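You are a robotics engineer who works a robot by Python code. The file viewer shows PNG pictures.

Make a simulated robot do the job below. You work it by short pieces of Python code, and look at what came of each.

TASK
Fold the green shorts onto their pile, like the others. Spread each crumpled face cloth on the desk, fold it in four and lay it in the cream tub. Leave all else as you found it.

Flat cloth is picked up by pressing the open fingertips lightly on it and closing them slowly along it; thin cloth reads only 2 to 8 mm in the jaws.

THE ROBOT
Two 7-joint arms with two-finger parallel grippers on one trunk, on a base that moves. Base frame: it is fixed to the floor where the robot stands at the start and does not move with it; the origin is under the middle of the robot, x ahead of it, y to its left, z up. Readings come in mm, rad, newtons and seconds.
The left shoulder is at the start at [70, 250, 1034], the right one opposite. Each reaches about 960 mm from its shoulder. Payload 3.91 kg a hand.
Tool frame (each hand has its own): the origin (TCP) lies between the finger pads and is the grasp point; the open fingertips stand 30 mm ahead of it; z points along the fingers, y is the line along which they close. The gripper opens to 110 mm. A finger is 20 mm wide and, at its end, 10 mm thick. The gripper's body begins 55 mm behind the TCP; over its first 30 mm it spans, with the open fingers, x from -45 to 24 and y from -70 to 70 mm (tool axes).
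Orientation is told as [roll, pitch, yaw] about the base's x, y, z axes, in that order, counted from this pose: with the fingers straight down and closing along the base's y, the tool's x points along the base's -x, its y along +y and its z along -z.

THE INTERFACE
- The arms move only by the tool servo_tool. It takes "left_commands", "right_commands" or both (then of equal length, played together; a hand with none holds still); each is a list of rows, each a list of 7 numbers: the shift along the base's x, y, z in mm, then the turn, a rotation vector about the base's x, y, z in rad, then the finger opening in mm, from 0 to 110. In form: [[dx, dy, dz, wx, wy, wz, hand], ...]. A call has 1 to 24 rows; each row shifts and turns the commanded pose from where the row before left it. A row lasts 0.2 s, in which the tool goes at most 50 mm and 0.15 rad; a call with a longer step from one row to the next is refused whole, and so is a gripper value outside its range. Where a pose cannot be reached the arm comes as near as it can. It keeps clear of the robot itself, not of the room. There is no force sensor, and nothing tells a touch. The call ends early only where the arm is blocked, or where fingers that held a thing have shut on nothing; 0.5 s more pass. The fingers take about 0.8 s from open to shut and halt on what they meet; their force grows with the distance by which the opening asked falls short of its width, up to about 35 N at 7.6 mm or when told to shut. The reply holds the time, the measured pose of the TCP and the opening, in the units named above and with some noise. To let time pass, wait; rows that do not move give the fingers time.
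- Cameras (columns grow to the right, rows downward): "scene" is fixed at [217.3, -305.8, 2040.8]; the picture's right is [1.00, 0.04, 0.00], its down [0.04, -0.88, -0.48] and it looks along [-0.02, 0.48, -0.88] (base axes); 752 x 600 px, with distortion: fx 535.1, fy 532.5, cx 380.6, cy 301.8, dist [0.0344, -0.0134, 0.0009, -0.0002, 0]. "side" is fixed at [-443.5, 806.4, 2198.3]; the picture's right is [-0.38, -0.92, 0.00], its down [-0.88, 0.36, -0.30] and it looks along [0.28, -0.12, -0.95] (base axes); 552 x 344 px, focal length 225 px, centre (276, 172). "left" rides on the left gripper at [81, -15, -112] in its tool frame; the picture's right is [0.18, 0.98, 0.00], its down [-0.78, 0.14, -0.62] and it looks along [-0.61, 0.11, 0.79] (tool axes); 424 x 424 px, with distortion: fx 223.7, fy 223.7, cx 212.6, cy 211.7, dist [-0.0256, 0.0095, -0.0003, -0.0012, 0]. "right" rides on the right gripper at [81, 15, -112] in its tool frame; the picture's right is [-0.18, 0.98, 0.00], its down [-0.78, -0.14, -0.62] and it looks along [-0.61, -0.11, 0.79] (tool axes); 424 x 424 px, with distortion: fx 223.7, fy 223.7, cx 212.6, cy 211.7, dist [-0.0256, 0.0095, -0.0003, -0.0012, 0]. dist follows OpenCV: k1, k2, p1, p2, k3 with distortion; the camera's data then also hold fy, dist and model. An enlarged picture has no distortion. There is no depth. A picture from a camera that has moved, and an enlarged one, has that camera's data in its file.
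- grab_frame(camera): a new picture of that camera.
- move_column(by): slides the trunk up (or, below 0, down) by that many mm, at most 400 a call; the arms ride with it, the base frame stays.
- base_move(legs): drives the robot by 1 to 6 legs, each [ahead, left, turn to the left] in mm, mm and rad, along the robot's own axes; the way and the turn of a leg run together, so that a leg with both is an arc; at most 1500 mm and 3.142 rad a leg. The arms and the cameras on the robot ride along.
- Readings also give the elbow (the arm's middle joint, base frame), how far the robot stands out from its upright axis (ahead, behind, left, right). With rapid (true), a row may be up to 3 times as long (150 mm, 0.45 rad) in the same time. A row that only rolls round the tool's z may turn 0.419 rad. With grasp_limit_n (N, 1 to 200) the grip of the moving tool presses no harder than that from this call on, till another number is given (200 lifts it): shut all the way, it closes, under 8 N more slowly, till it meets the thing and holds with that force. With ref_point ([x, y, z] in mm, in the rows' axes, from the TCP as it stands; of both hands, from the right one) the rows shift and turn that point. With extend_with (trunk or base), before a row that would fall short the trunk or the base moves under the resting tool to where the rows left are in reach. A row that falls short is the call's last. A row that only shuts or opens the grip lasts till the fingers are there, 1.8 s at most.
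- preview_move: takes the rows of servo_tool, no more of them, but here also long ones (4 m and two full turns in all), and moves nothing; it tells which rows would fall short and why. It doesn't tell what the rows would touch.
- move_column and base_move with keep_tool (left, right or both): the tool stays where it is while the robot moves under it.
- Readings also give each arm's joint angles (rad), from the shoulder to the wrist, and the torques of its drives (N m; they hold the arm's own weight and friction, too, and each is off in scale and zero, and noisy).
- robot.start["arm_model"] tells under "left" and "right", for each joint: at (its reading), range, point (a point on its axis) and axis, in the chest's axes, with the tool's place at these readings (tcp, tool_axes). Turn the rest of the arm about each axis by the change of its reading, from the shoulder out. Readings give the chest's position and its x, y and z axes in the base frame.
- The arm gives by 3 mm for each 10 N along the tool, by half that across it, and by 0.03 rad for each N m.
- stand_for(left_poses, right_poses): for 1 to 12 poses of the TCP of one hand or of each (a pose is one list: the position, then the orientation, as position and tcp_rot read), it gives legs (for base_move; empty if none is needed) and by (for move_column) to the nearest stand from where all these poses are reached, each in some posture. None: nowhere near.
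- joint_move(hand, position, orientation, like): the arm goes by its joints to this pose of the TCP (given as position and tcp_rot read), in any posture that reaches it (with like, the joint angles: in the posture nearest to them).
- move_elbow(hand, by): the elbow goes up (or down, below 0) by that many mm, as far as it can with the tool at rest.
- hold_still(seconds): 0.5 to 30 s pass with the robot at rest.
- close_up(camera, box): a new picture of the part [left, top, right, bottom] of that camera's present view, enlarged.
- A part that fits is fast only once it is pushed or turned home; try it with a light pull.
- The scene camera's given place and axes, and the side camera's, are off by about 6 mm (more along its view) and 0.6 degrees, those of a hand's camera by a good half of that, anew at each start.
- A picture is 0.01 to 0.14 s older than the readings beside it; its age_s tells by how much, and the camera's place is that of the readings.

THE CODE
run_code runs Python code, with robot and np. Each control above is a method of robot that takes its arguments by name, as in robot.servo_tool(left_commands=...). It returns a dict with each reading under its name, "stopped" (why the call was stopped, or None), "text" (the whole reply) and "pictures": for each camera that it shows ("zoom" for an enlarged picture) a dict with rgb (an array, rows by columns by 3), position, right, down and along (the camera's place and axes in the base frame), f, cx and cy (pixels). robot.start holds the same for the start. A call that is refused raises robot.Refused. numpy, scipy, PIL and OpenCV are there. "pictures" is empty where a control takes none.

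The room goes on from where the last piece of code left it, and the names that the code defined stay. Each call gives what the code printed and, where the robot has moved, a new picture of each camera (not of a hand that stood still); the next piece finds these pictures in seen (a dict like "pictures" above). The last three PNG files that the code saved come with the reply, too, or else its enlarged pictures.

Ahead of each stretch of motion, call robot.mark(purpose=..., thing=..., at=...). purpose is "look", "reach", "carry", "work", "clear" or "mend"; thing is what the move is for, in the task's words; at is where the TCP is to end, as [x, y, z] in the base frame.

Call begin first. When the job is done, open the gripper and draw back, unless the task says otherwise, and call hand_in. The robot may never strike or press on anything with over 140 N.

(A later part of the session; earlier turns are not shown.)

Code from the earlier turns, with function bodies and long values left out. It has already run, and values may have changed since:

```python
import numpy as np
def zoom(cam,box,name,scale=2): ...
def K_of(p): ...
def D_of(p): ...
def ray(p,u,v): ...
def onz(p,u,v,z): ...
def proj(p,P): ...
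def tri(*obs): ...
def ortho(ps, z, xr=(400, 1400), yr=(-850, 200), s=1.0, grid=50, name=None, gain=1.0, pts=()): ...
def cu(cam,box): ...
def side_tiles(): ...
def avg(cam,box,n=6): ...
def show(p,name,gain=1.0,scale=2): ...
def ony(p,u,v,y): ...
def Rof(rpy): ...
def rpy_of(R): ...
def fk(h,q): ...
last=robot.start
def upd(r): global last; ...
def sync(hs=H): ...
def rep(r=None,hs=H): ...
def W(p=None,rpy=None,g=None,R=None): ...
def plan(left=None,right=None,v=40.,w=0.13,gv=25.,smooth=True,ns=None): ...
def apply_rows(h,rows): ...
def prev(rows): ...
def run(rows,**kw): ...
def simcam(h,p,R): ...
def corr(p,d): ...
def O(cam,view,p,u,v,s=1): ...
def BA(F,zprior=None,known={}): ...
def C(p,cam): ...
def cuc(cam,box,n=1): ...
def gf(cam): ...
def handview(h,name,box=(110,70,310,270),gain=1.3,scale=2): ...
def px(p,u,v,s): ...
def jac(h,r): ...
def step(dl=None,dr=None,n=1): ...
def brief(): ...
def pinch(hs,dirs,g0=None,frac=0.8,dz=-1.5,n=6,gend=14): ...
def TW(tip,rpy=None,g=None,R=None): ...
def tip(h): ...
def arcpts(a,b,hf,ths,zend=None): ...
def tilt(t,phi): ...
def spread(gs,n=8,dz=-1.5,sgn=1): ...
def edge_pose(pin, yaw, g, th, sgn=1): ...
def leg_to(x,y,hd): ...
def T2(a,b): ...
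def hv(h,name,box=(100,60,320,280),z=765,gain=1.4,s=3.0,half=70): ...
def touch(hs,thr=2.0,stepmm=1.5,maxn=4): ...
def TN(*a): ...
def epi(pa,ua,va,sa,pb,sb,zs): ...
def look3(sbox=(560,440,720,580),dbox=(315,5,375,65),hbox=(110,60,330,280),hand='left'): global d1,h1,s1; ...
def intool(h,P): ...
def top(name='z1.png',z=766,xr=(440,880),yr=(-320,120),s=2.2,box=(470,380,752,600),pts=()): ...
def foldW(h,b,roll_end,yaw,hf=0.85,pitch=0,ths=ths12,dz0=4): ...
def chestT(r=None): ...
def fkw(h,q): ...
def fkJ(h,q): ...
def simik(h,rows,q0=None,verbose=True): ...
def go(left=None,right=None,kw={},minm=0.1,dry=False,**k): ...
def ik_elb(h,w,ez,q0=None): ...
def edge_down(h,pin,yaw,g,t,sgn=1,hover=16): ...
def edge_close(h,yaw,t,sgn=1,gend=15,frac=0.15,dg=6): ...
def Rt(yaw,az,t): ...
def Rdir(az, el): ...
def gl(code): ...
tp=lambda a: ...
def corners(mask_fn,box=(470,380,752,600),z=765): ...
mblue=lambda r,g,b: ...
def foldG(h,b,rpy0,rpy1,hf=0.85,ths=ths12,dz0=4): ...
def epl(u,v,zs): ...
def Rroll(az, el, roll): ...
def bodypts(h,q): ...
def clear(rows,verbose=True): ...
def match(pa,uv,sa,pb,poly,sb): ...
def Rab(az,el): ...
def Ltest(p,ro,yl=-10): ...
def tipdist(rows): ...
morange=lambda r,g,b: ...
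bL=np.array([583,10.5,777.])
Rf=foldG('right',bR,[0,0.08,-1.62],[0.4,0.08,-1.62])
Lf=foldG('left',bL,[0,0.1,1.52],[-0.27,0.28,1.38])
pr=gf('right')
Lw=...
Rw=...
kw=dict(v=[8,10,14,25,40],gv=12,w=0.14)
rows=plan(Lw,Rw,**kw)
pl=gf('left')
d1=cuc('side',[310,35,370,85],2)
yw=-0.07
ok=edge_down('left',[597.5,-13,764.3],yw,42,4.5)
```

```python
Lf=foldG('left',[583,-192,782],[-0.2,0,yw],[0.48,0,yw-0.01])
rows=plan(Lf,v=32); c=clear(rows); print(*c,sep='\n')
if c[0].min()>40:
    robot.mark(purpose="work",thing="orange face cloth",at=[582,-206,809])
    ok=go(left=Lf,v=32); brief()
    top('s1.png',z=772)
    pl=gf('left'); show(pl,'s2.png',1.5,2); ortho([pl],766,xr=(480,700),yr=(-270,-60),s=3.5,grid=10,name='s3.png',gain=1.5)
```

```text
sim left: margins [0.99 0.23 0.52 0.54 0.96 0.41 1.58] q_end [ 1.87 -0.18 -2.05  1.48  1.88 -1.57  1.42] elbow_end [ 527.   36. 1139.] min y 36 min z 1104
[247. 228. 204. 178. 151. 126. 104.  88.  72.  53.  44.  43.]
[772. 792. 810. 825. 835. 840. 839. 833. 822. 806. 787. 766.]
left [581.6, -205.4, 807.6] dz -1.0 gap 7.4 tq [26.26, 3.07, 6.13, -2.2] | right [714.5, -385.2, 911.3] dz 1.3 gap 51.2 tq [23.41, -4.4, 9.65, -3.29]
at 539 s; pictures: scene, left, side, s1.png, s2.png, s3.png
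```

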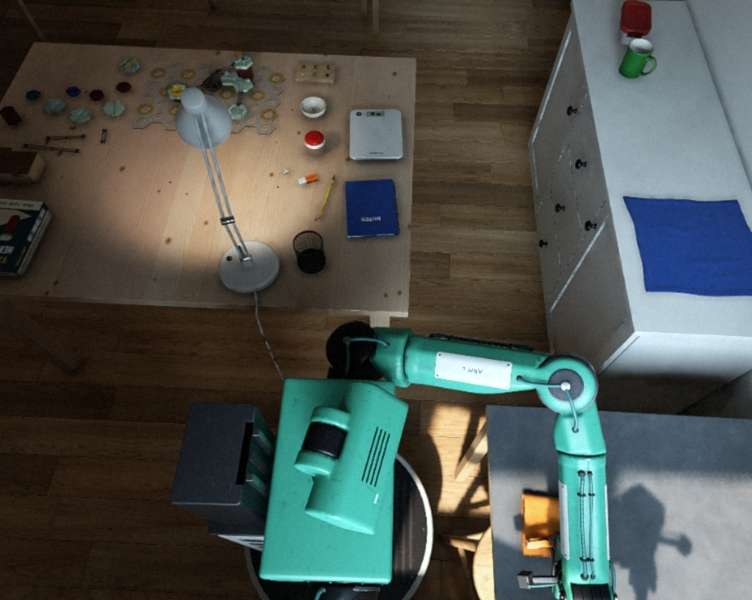

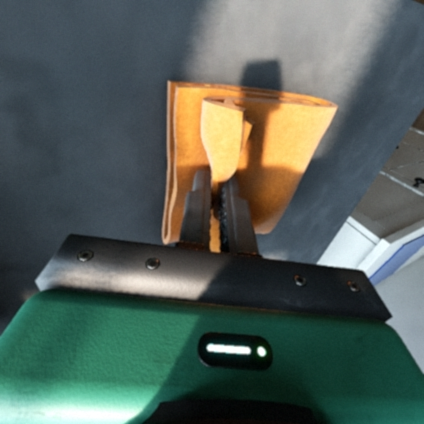

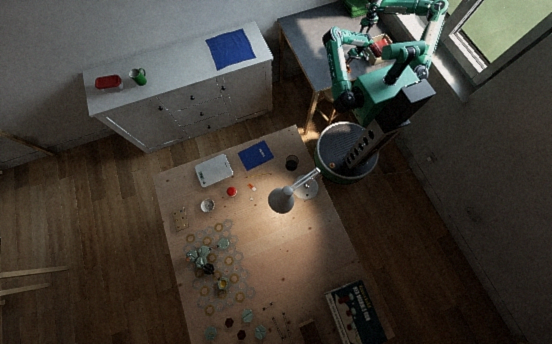

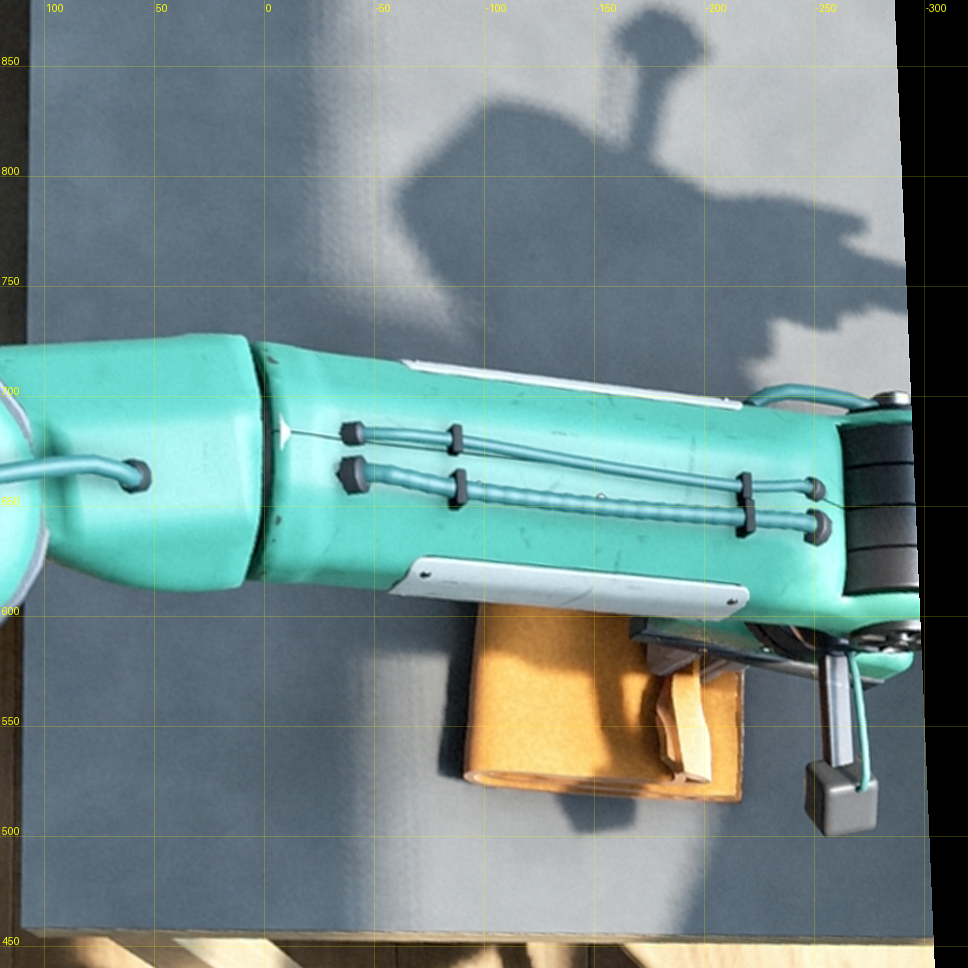

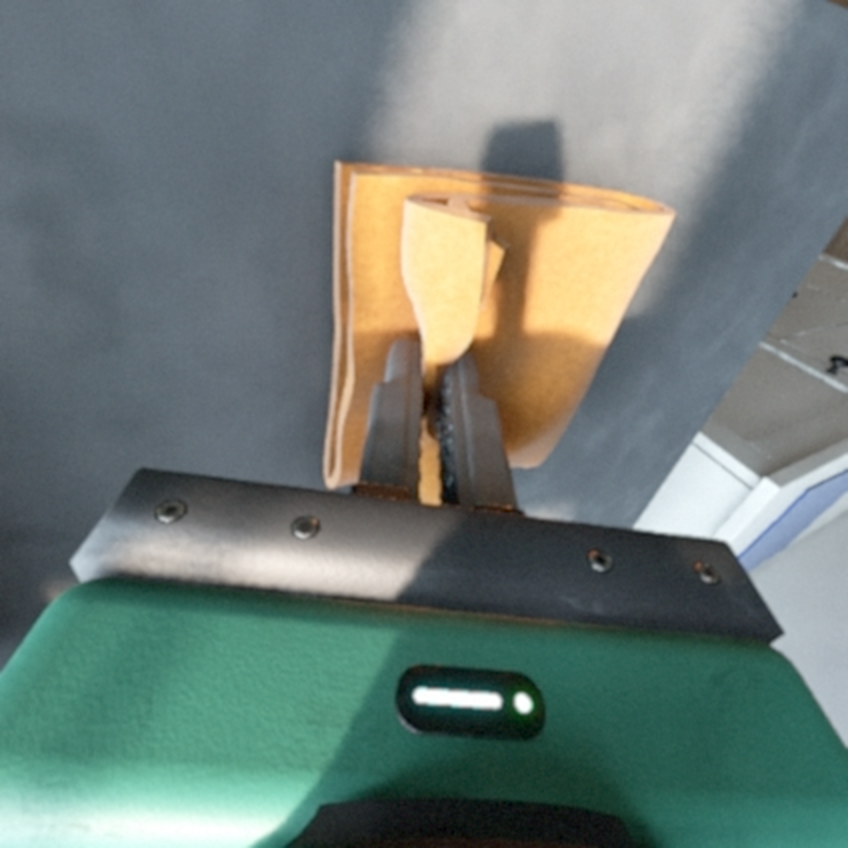

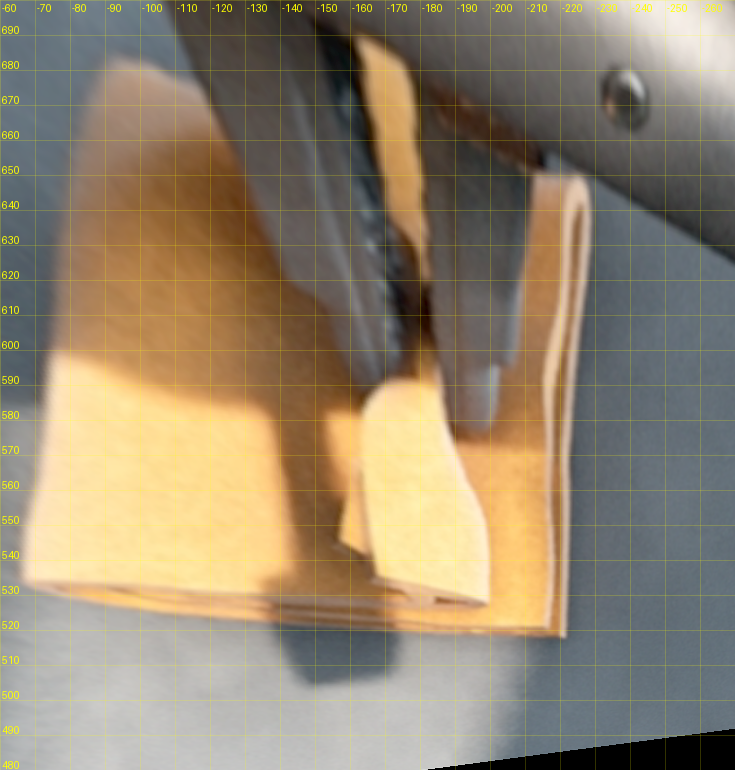

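```python
robot.mark(purpose="clear",thing="orange face cloth",at=[640,130,905])
y2=yw-0.01
WL=[TW([583,-194,782],[0.27,0,y2],28),TW([580,-241,781.5],[0.1,0,y2],30),TW([582,-236,825],[0,0,y2],34),TW([650,130,880],[0,0,-0.5],38)]
rows=plan(WL,v=[12,14,25,48],w=0.145,gv=15); c=clear(rows); print(*c,sep='\n')
if c[0].min()>25:
    ok=go(WL,v=[12,14,25,48],w=0.145,gv=15); brief()
    top('s1.png',z=772)
    d1=cuc('side',[335,40,375,85],2); show(d1,'s2.png',1.6,2)
    d2=cuc('scene',[500,470,610,580],2); show(d2,'s3.png',1.2,1.3)
```

```text
sim left: margins [1.02 0.28 0.54 0.65 1.   0.48 1.56] q_end [ 1.95  0.85 -1.89  1.82  1.8  -1.48  0.42] elbow_end [ 410.  410. 1130.] min y 55 min z 1124
[ 47.  52.  57.  58.  56.  53.  52.  53.  57.  64.  62.  61.  62.  66.
  73.  84. 101. 122. 148. 179. 214. 253. 295. 341.]
[767. 767. 767. 767. 767. 766. 766. 766. 776. 795. 810. 817. 824. 831.
 837. 842. 847. 852. 856. 859. 861. 863. 865. 865.]
left [649.5, 130.8, 908.9] dz -1.1 gap 38.8 tq [24.3, -4.49, 7.38, -0.9] | right [714.7, -384.7, 911.4] dz 1.4 gap 51.2 tq [23.53, -4.94, 9.71, -3.1]
at 545 s; pictures: scene, left, side, s1.png, s2.png, s3.png
```

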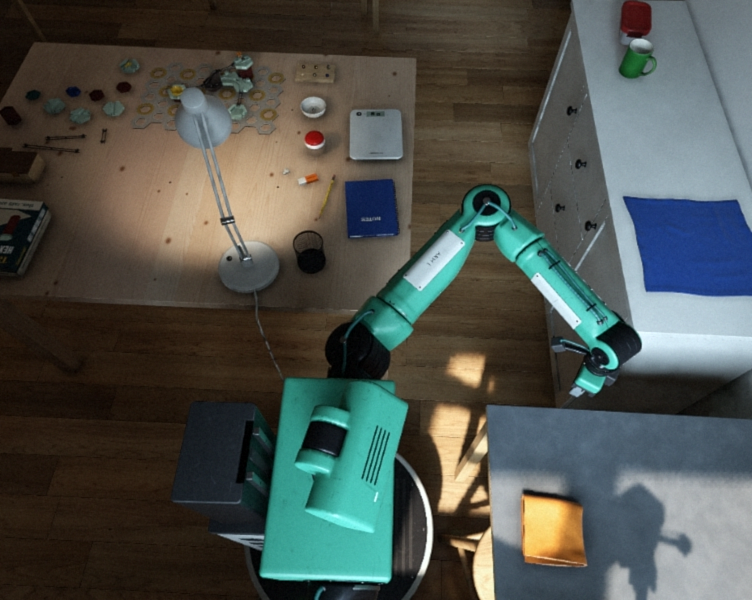

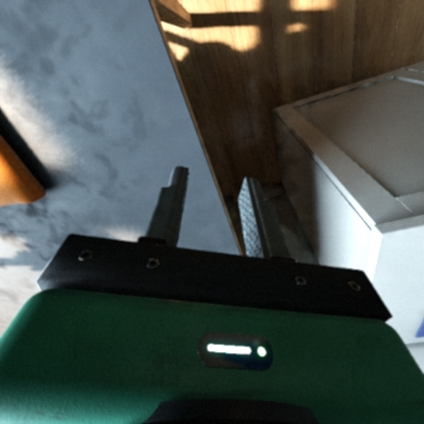

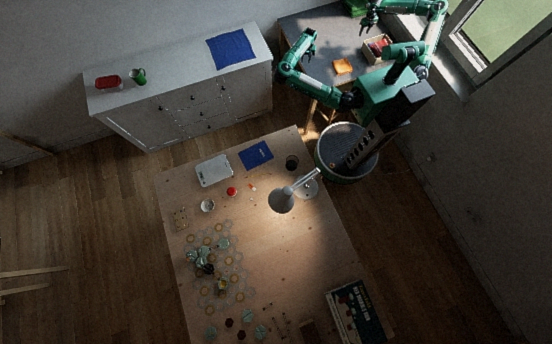

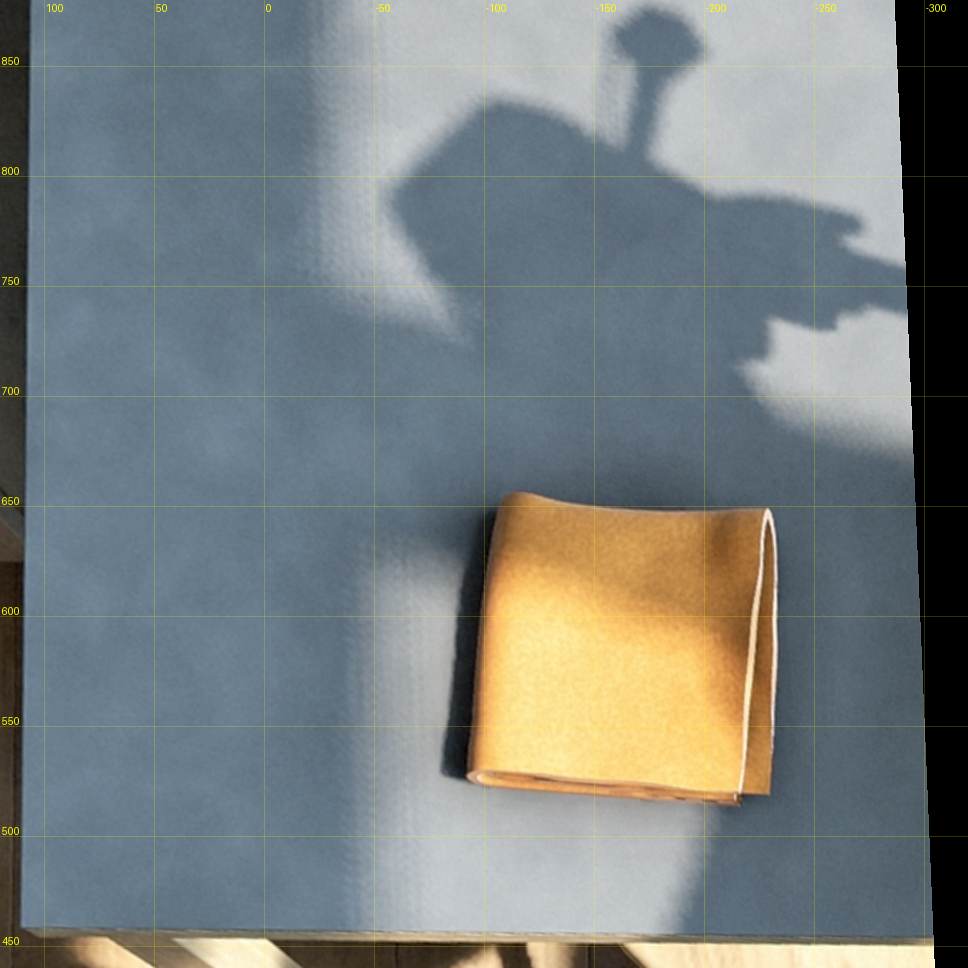

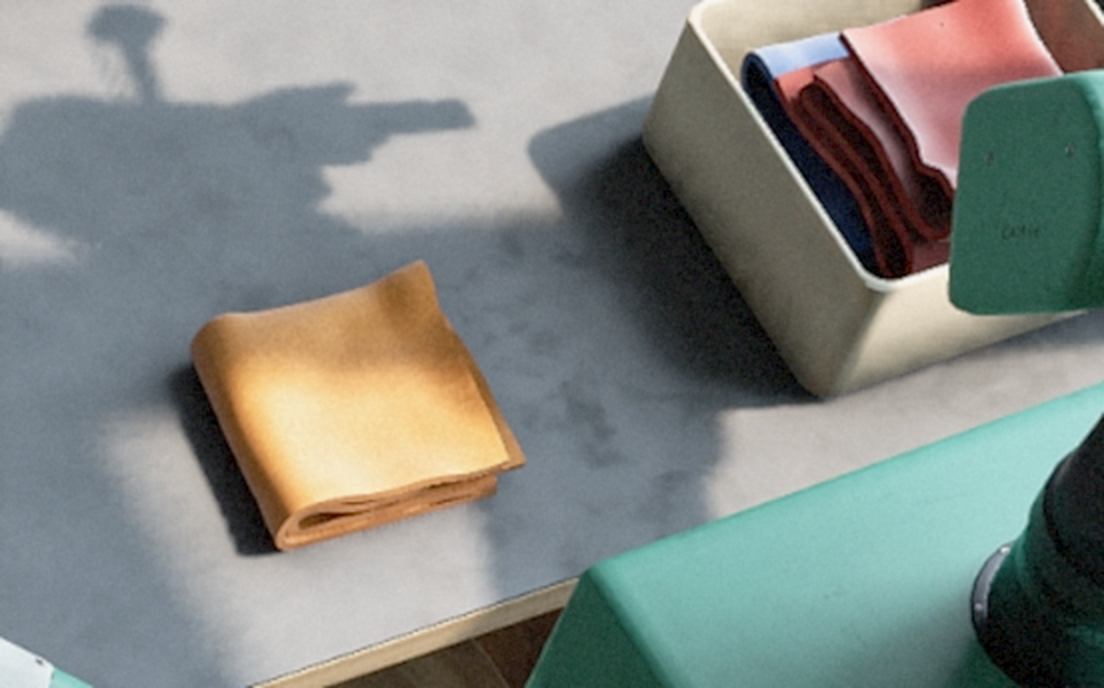

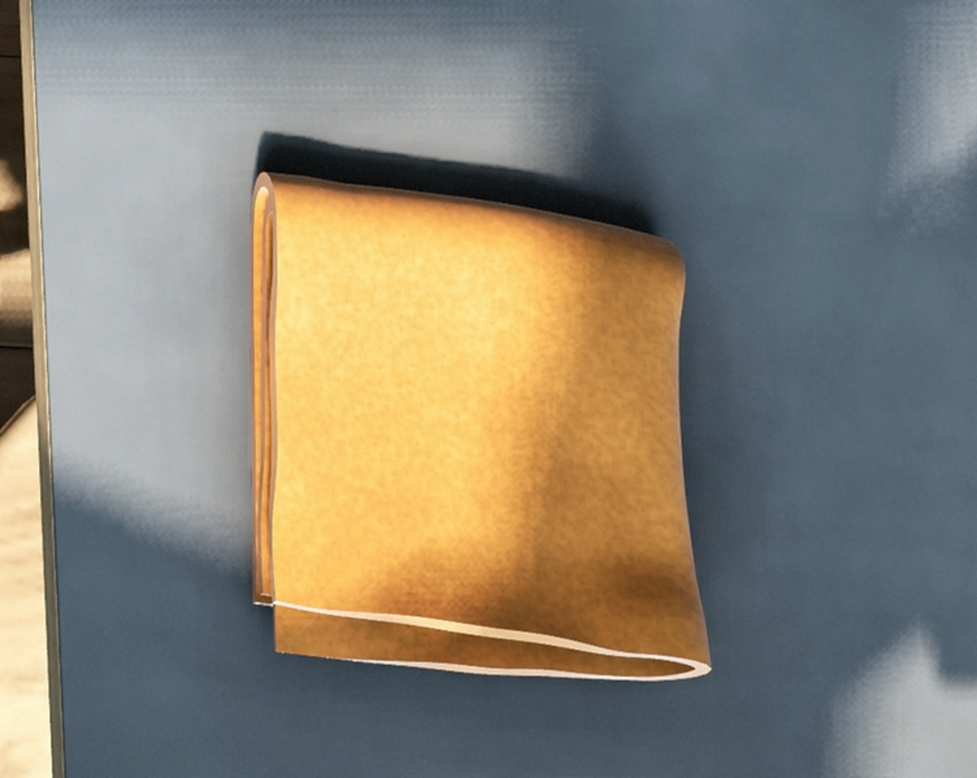

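```python
yw=-3.14-0.09; th=np.arcsin(9.5/60)
pin=np.array([583,-151,771.5])
robot.mark(purpose="reach",thing="orange face cloth",at=[586,-120,798])
Rw=[TW([630,-230,850],[0.08,0,-3.18],53),edge_pose(pin+[0,0,34],yw,53,th,-1)]
ok=go(right=Rw,v=[45,32]); brief()
pr=gf('right'); ortho([pr],774,xr=(490,690),yr=(-250,-60),s=4,grid=10,name='s3.png',gain=1.5)
show(pr,'s2.png',1.4,2)
```

```text
left [649.2, 132.5, 908.5] dz -1.5 gap 38.8 tq [23.91, -4.4, 7.55, -1.21] | right [585.1, -119.5, 832.6] dz 1.7 gap 54.0 tq [23.77, 3.32, 8.3, -2.74]
at 548 s; pictures: scene, right, side, s3.png, s2.png
```

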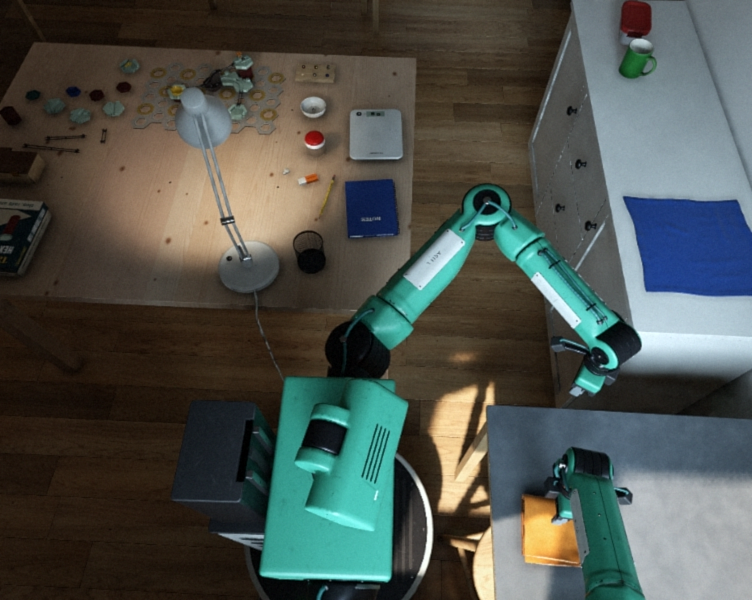

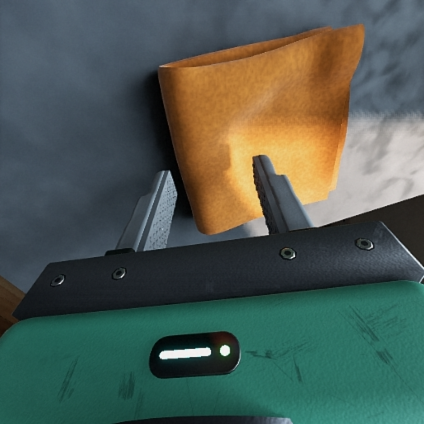

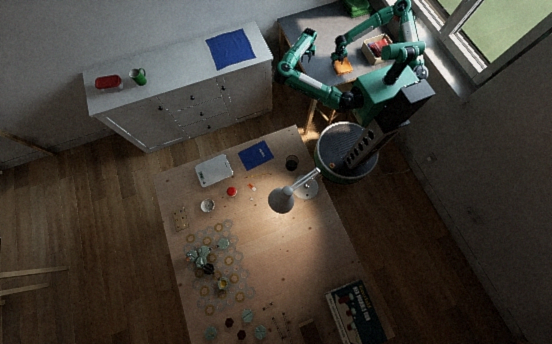

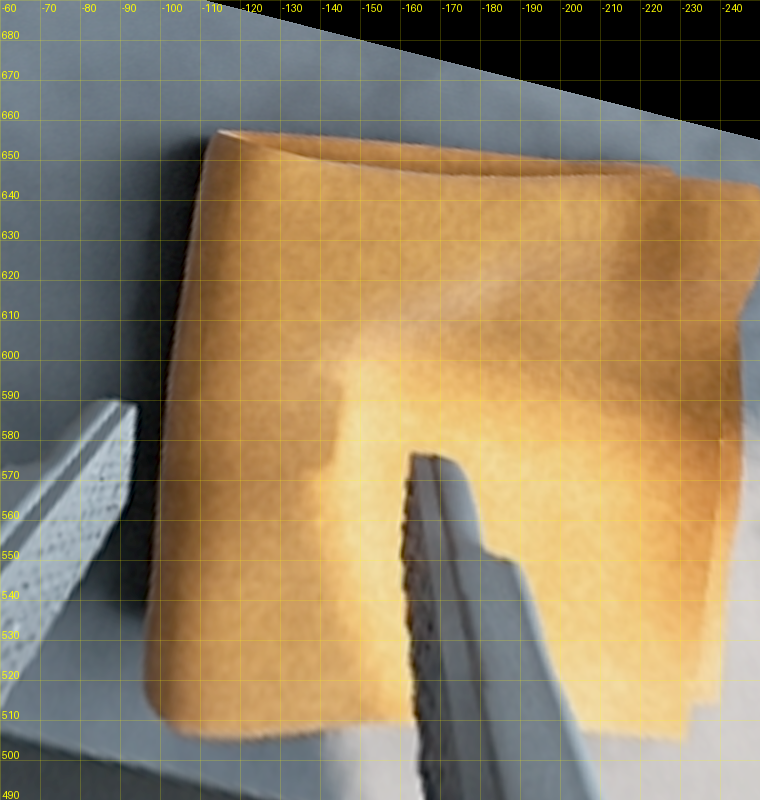

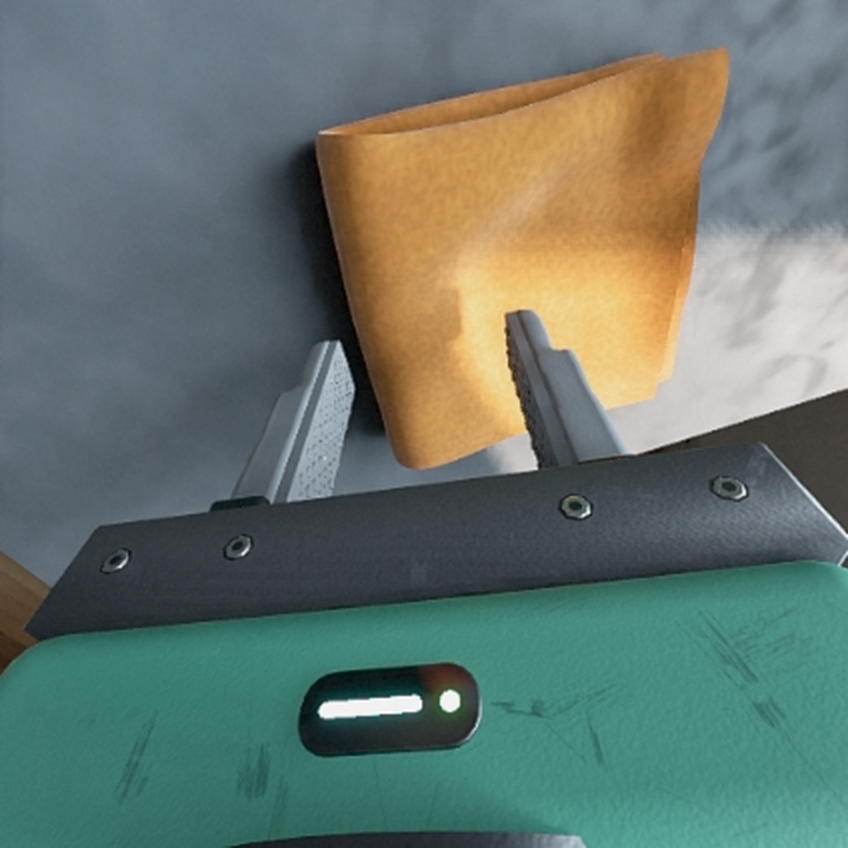

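```python
pin=np.array([583,-147,771.5])
robot.mark(purpose="reach",thing="orange face cloth",at=[586,-116,798])
ok=go(right=[edge_pose(pin+[0,0,14],yw,53,th,-1),edge_pose(pin,yw,53,th,-1)],v=[20,10]); brief()
if ok:
    touch(['right'],thr=2.2)
    edge_close('right',yw,9.5,sgn=-1,gend=20,frac=0.1); brief()
    pr=gf('right'); show(pr,'s2.png',1.5,2)
    d1=cuc('side',[335,40,375,85],2); show(d1,'s1.png',1.6,2)
    print(tip('right'),last['right_tcp_rot'])
```

```text
left [649.4, 132.5, 908.3] dz -1.7 gap 38.8 tq [22.81, -4.37, 8.46, -1.16] | right [585.1, -115.3, 799.6] dz 2.7 gap 54.2 tq [21.5, 2.12, 6.9, -2.23]
left [649.4, 132.5, 908.3] dz -1.7 gap 38.8 tq [22.81, -4.37, 8.46, -1.16] | right [585.1, -115.3, 799.6] dz 2.7 gap 54.2 tq [21.5, 2.12, 6.9, -2.23]
left [649.3, 132.3, 908.3] dz -1.7 gap 38.8 tq [23.89, -4.39, 7.81, -1.31] | right [585.1, -123.1, 800.5] dz 4.4 gap 14.6 tq [21.44, 3.82, 7.08, -2.19]
[ 584.11415344 -134.4303519   767.98148148] [0.363, -0.001, 3.047]
at 551 s; pictures: scene, right, side, s2.png, s1.png
```

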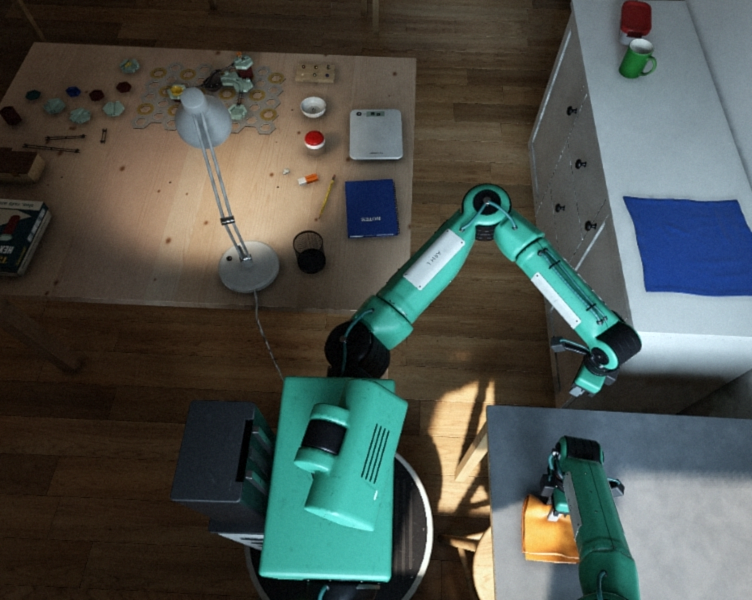

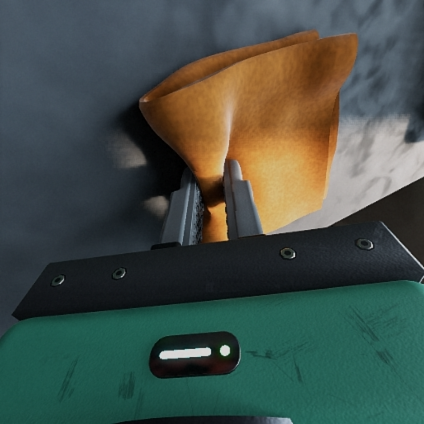

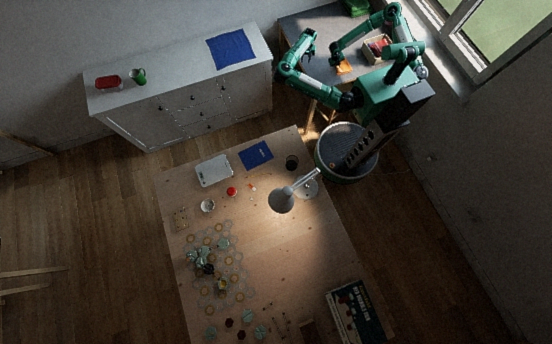

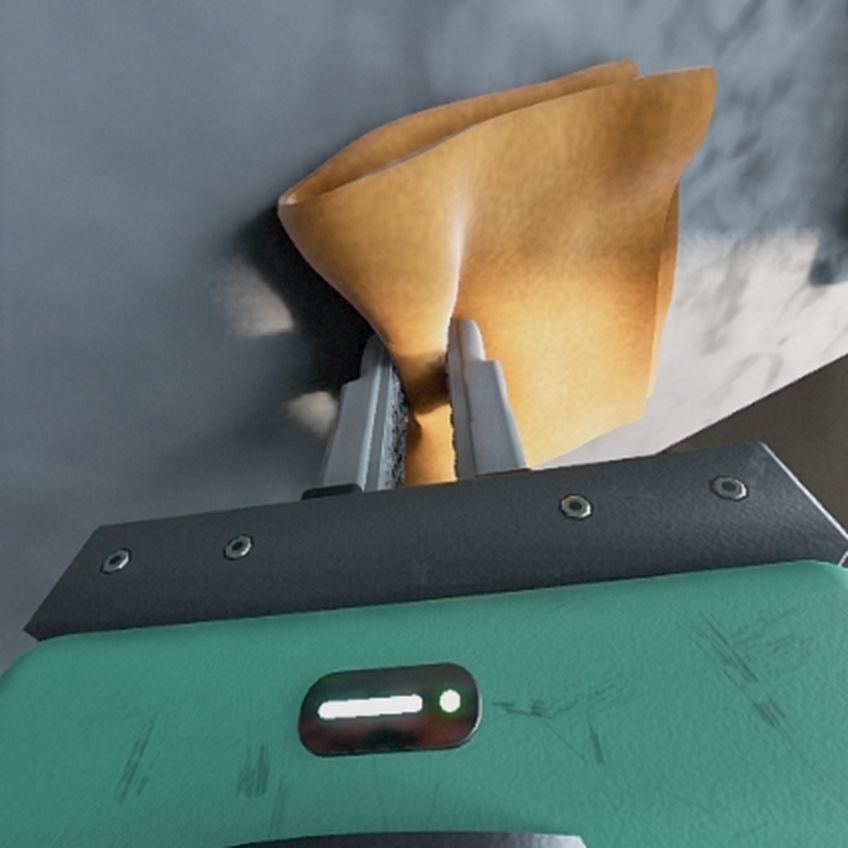

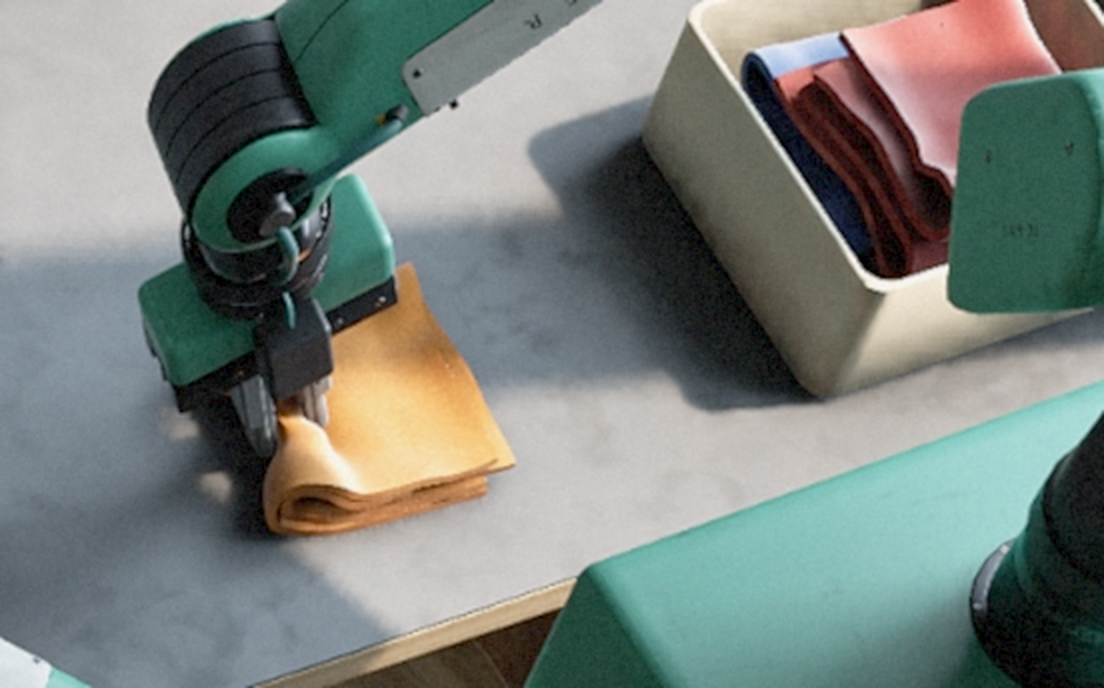

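```python
robot.mark(purpose="carry",thing="orange face cloth",at=[622,-438,852])
Ws=[TW([583,-146,812],[0.36,0,yw]),TW([588,-210,895],[0.33,0,-3.2]),TW([610,-360,962],[0.3,0,-3.16]),TW([622,-515,962],[0.3,0,-3.14])]
ok=go(right=Ws,v=[18,32,38,32]); brief(); print(last['right_elbow'])
pr=gf('right'); show(pr,'s2.png',1.5,2)
d1=cuc('side',[360,10,410,65],1); show(d1,'s1.png',1.8,2)
```

```text
left [649.6, 131.6, 908.4] dz -1.6 gap 38.8 tq [23.28, -5.31, 8.46, -1.2] | right [621.8, -506.4, 991.9] dz 1.2 gap 14.0 tq [17.82, -10.44, 9.59, -3.27]
[338.1, -690.1, 1207.0]
at 556 s; pictures: scene, right, side, s2.png, s1.png
```

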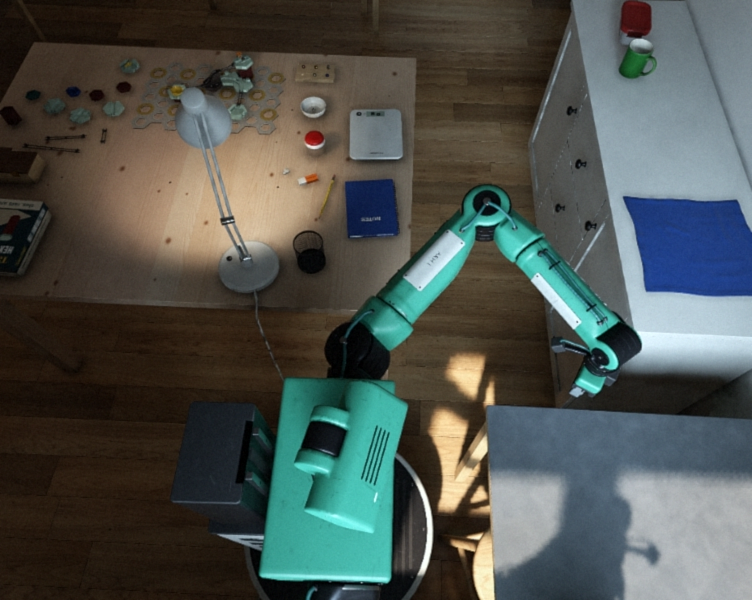

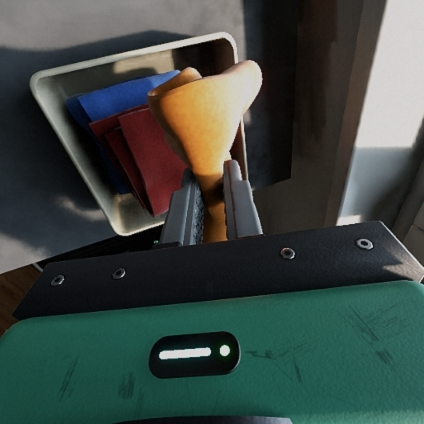

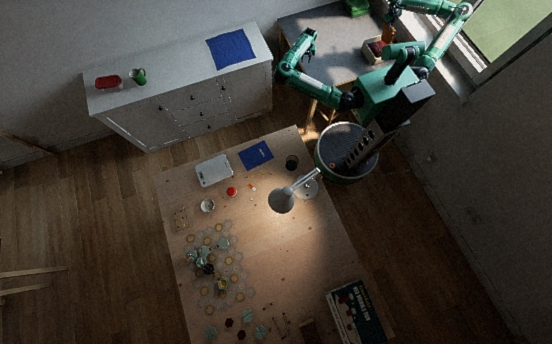

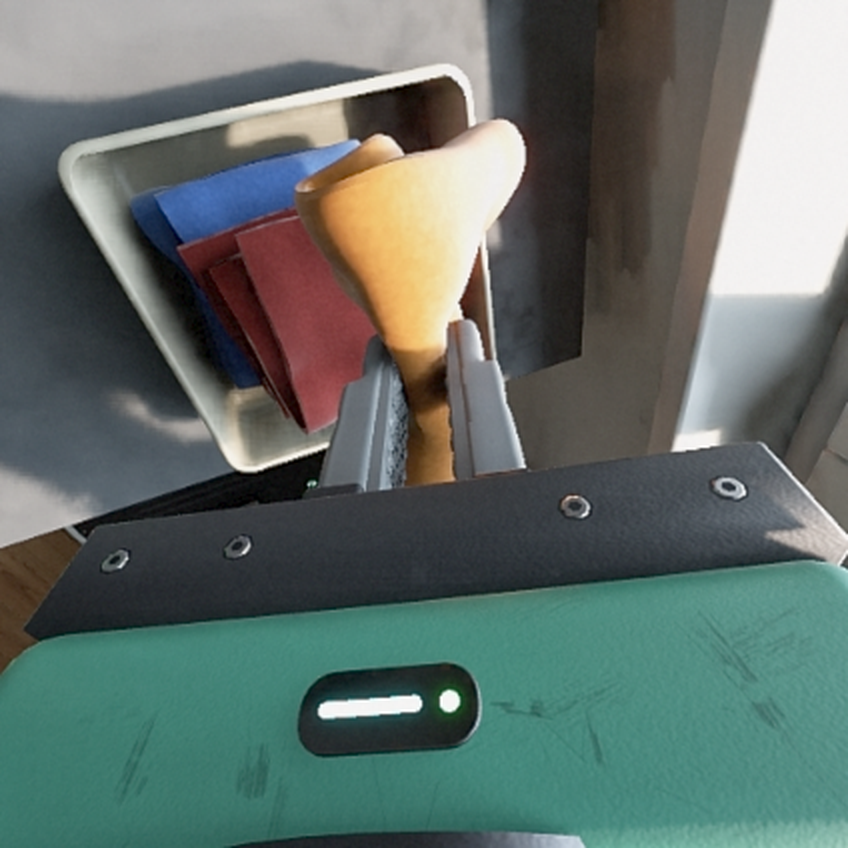

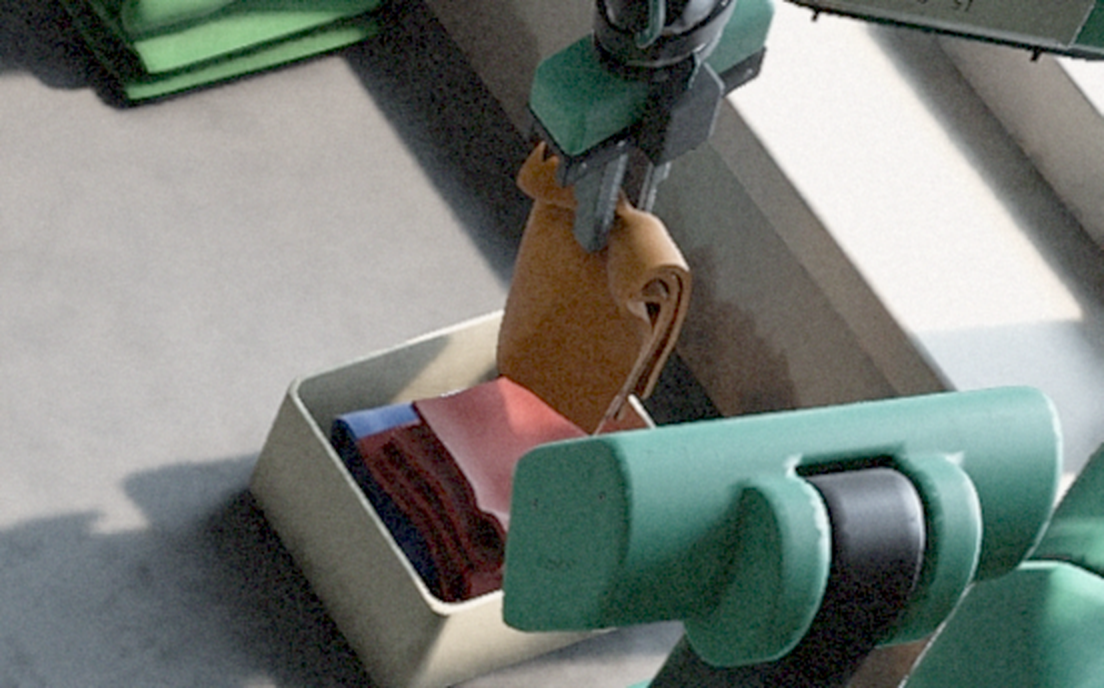

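```python
pr2=cuc('right',[20,20,280,250]); show(pr2,'s2.png',1.7,2)
d2=cuc('side',[374,18,398,48],2); show(d2,'s1.png',2.0,2)
ortho([pr],818,xr=(490,730),yr=(-620,-380),s=3.3,grid=20,name='s3.png',gain=1.6)
print('low far corner',TN((pr,385,137,2),(d1,499,374,2)))
print('red top far',TN((pr,236,233,2),(d1,414,402,2)),'red bottom far',TN((pr,178,247,2),(d1,357,442,2)))
print('rim FL',onz(pr,*px(pr,68,152,2),832).round(),'FR',onz(pr,*px(pr,458,70,2),832).round(),'NL',onz(pr,*px(pr,240,470,2),832).round())
```

```text
low far corner (array([ 678.6, -551.2,  806.1]), [0.5, 0.5])
red top far (array([ 654.4, -458.2,  838.1]), [1.5, 1.5]) red bottom far (array([ 652.6, -424.7,  821.8]), [1.2, 1.2])
rim FL [ 704. -402.  832.] FR [ 701. -590.  832.] NL [ 507. -394.  832.]
at 557 s; pictures: s2.png, s1.png, s3.png
```

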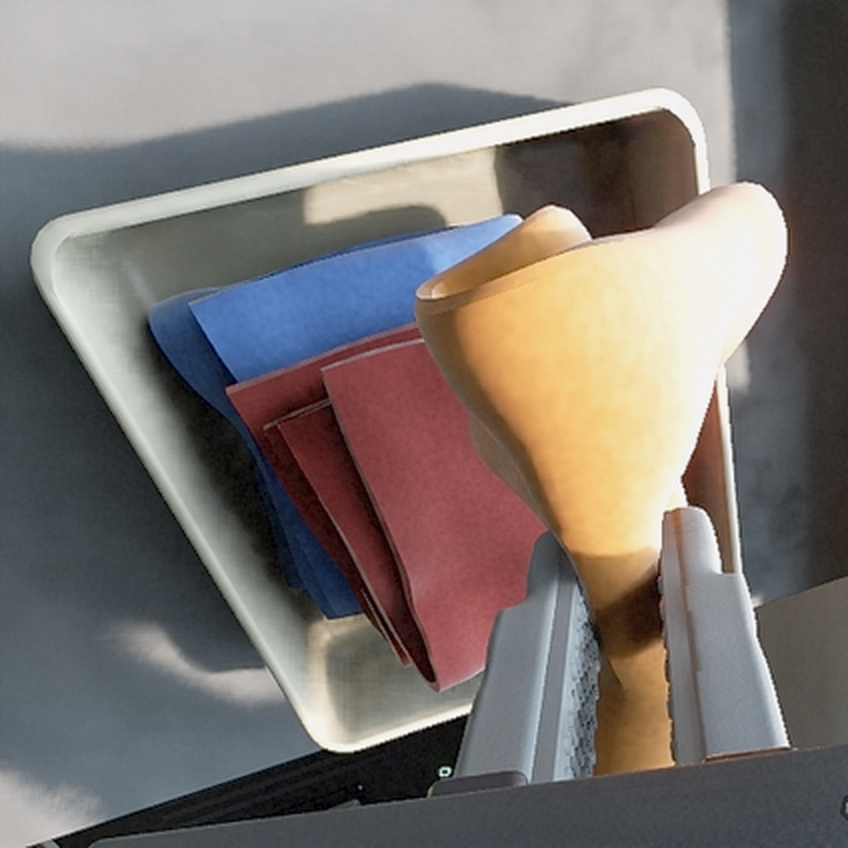

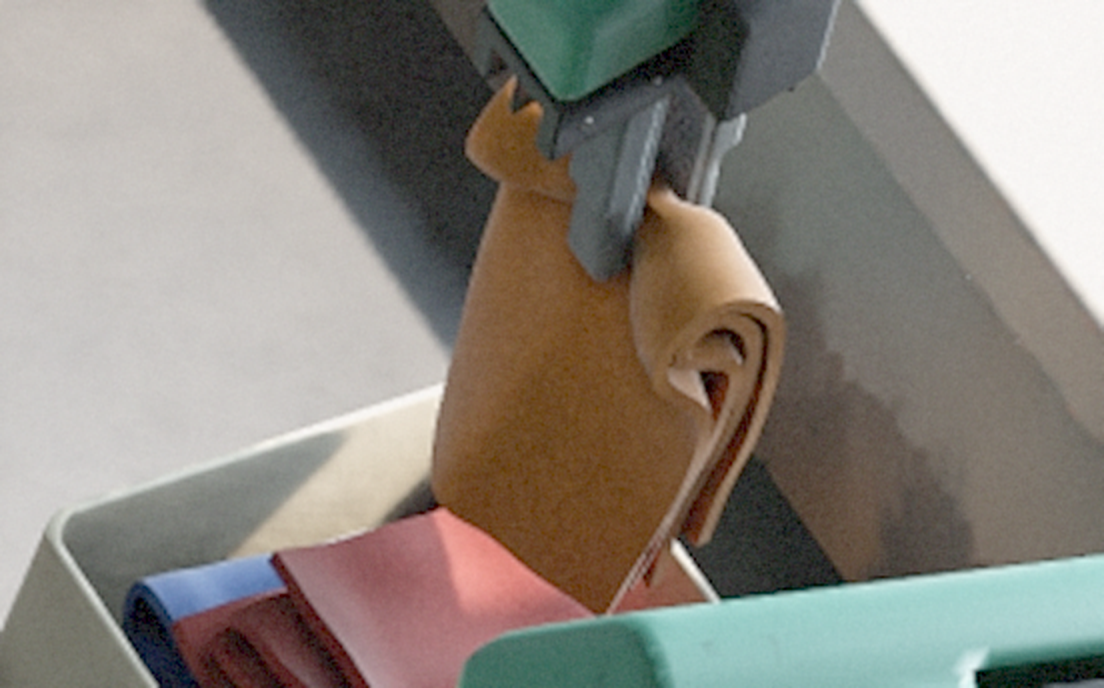

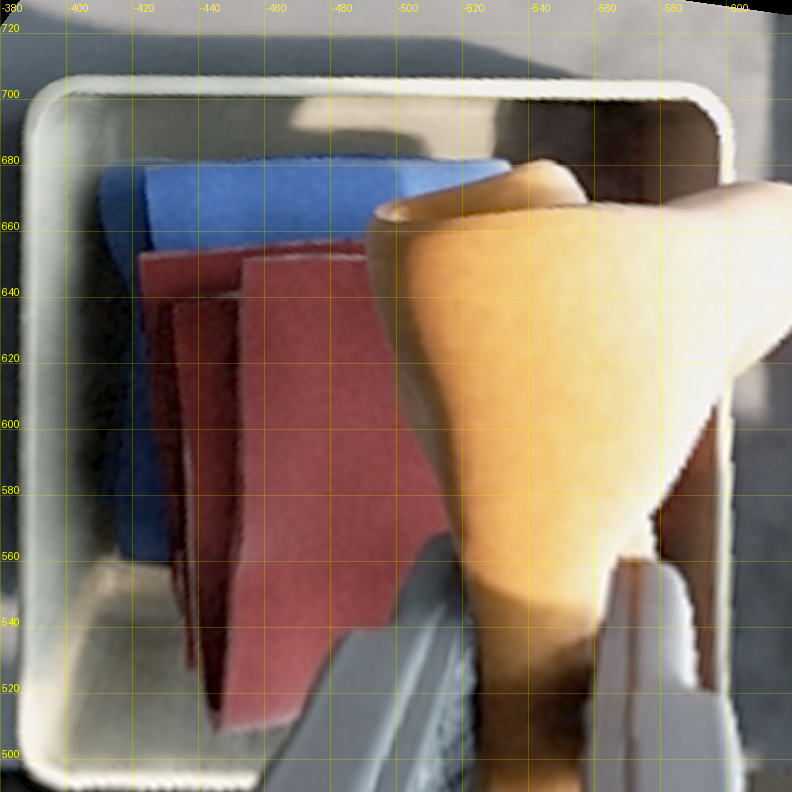

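```python
print('tip',(proj(d2,[tip('right'),tip('right')+[0,17,-5]])*2).round())
for (u,v) in [(608,612),(648,585),(690,540),(705,542),(780,310),(690,395)]:
    o,d=ray(d2,*px(d2,u,v,2)); print((u,v),[(o+d*(x-o[0])/d[0]).round().tolist() for x in (552,560,570)])
for (u,v) in [(440,505),(433,460),(500,182),(468,145)]:
    o,d=ray(d2,*px(d2,u,v,2)); print((u,v),[(o+d*(x-o[0])/d[0]).round().tolist() for x in (650,675,688)])
for (u,v) in [(550,207),(585,235),(755,185),(785,230),(425,293)]:
    print((u,v),[onz(pr2,*px(pr2,u,v,2),z).round().tolist() for z in (830,850,870,900,950)])
pl=cuc('left',[0,100,200,300]); show(pl,'s1.png',1.5,2)
```

```text
tip [[642. 238.]
 [588. 267.]]
(608, 612) [[552.0, -502.0, 887.0], [560.0, -513.0, 876.0], [570.0, -526.0, 863.0]]
(648, 585) [[552.0, -514.0, 893.0], [560.0, -524.0, 882.0], [570.0, -537.0, 869.0]]
(690, 540) [[552.0, -521.0, 907.0], [560.0, -532.0, 897.0], [570.0, -545.0, 884.0]]
(705, 542) [[552.0, -529.0, 904.0], [560.0, -539.0, 894.0], [570.0, -553.0, 881.0]]
(780, 310) [[552.0, -503.0, 996.0], [560.0, -513.0, 986.0], [570.0, -527.0, 974.0]]
(690, 395) [[552.0, -484.0, 972.0], [560.0, -495.0, 963.0], [570.0, -508.0, 950.0]]
(440, 505) [[650.0, -521.0, 839.0], [675.0, -551.0, 808.0], [688.0, -567.0, 792.0]]
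(433, 460) [[650.0, -507.0, 861.0], [675.0, -537.0, 831.0], [688.0, -552.0, 815.0]]
(500, 182) [[650.0, -474.0, 972.0], [675.0, -504.0, 944.0], [688.0, -519.0, 930.0]]
(468, 145) [[650.0, -453.0, 992.0], [675.0, -482.0, 964.0], [688.0, -497.0, 950.0]]
(550, 207) [[682.0, -542.0, 830.0], [683.0, -538.0, 850.0], [684.0, -534.0, 870.0], [687.0, -528.0, 900.0], [690.0, -518.0, 950.0]]
(585, 235) [[672.0, -552.0, 830.0], [674.0, -547.0, 850.0], [676.0, -543.0, 870.0], [679.0, -536.0, 900.0], [685.0, -524.0, 950.0]]
(755, 185) [[674.0, -614.0, 830.0], [676.0, -605.0, 850.0], [678.0, -596.0, 870.0], [681.0, -582.0, 900.0], [686.0, -558.0, 950.0]]
(785, 230) [[658.0, -625.0, 830.0], [661.0, -615.0, 850.0], [664.0, -605.0, 870.0], [669.0, -589.0, 900.0], [677.0, -564.0, 950.0]]
(425, 293) [[667.0, -496.0, 830.0], [669.0, -495.0, 850.0], [672.0, -495.0, 870.0], [676.0, -494.0, 900.0], [682.0, -492.0, 950.0]]
at 557 s; pictures: s1.png
```

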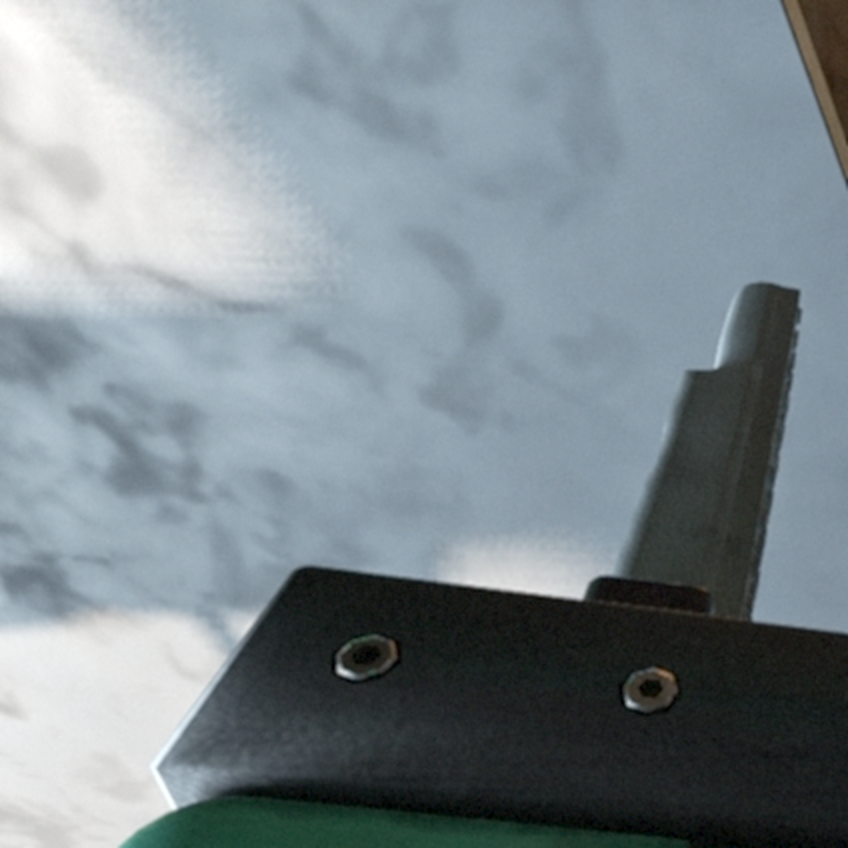

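```python
robot.mark(purpose="carry",thing="orange face cloth",at=[622,-440,861])
Ws=[TW([622,-500,932],[0.32,0,-3.14]),TW([622,-472,886],[0.34,0,-3.14]),TW([622,-453,850],[0.3,0,-3.14]),TW([622,-447,832],[0.24,0,-3.14])]
ok=go(right=Ws,v=[18,20,16,10]); brief(); print(last['right_elbow'])
pr=gf('right'); show(pr,'s2.png',1.7,2)
ortho([pr],838,xr=(490,730),yr=(-620,-380),s=3.3,grid=20,name='s3.png',gain=1.6)
d1=cuc('side',[365,22,400,60],2); show(d1,'s1.png',1.9,2)
```

```text
left [649.3, 131.5, 908.5] dz -1.5 gap 38.8 tq [23.22, -4.8, 8.29, -1.09] | right [621.3, -439.8, 863.3] dz 2.2 gap 14.0 tq [18.29, -5.12, 8.94, -1.04]
[396.8, -676.1, 1147.9]
at 560 s; pictures: scene, right, side, s2.png, s3.png, s1.png
```

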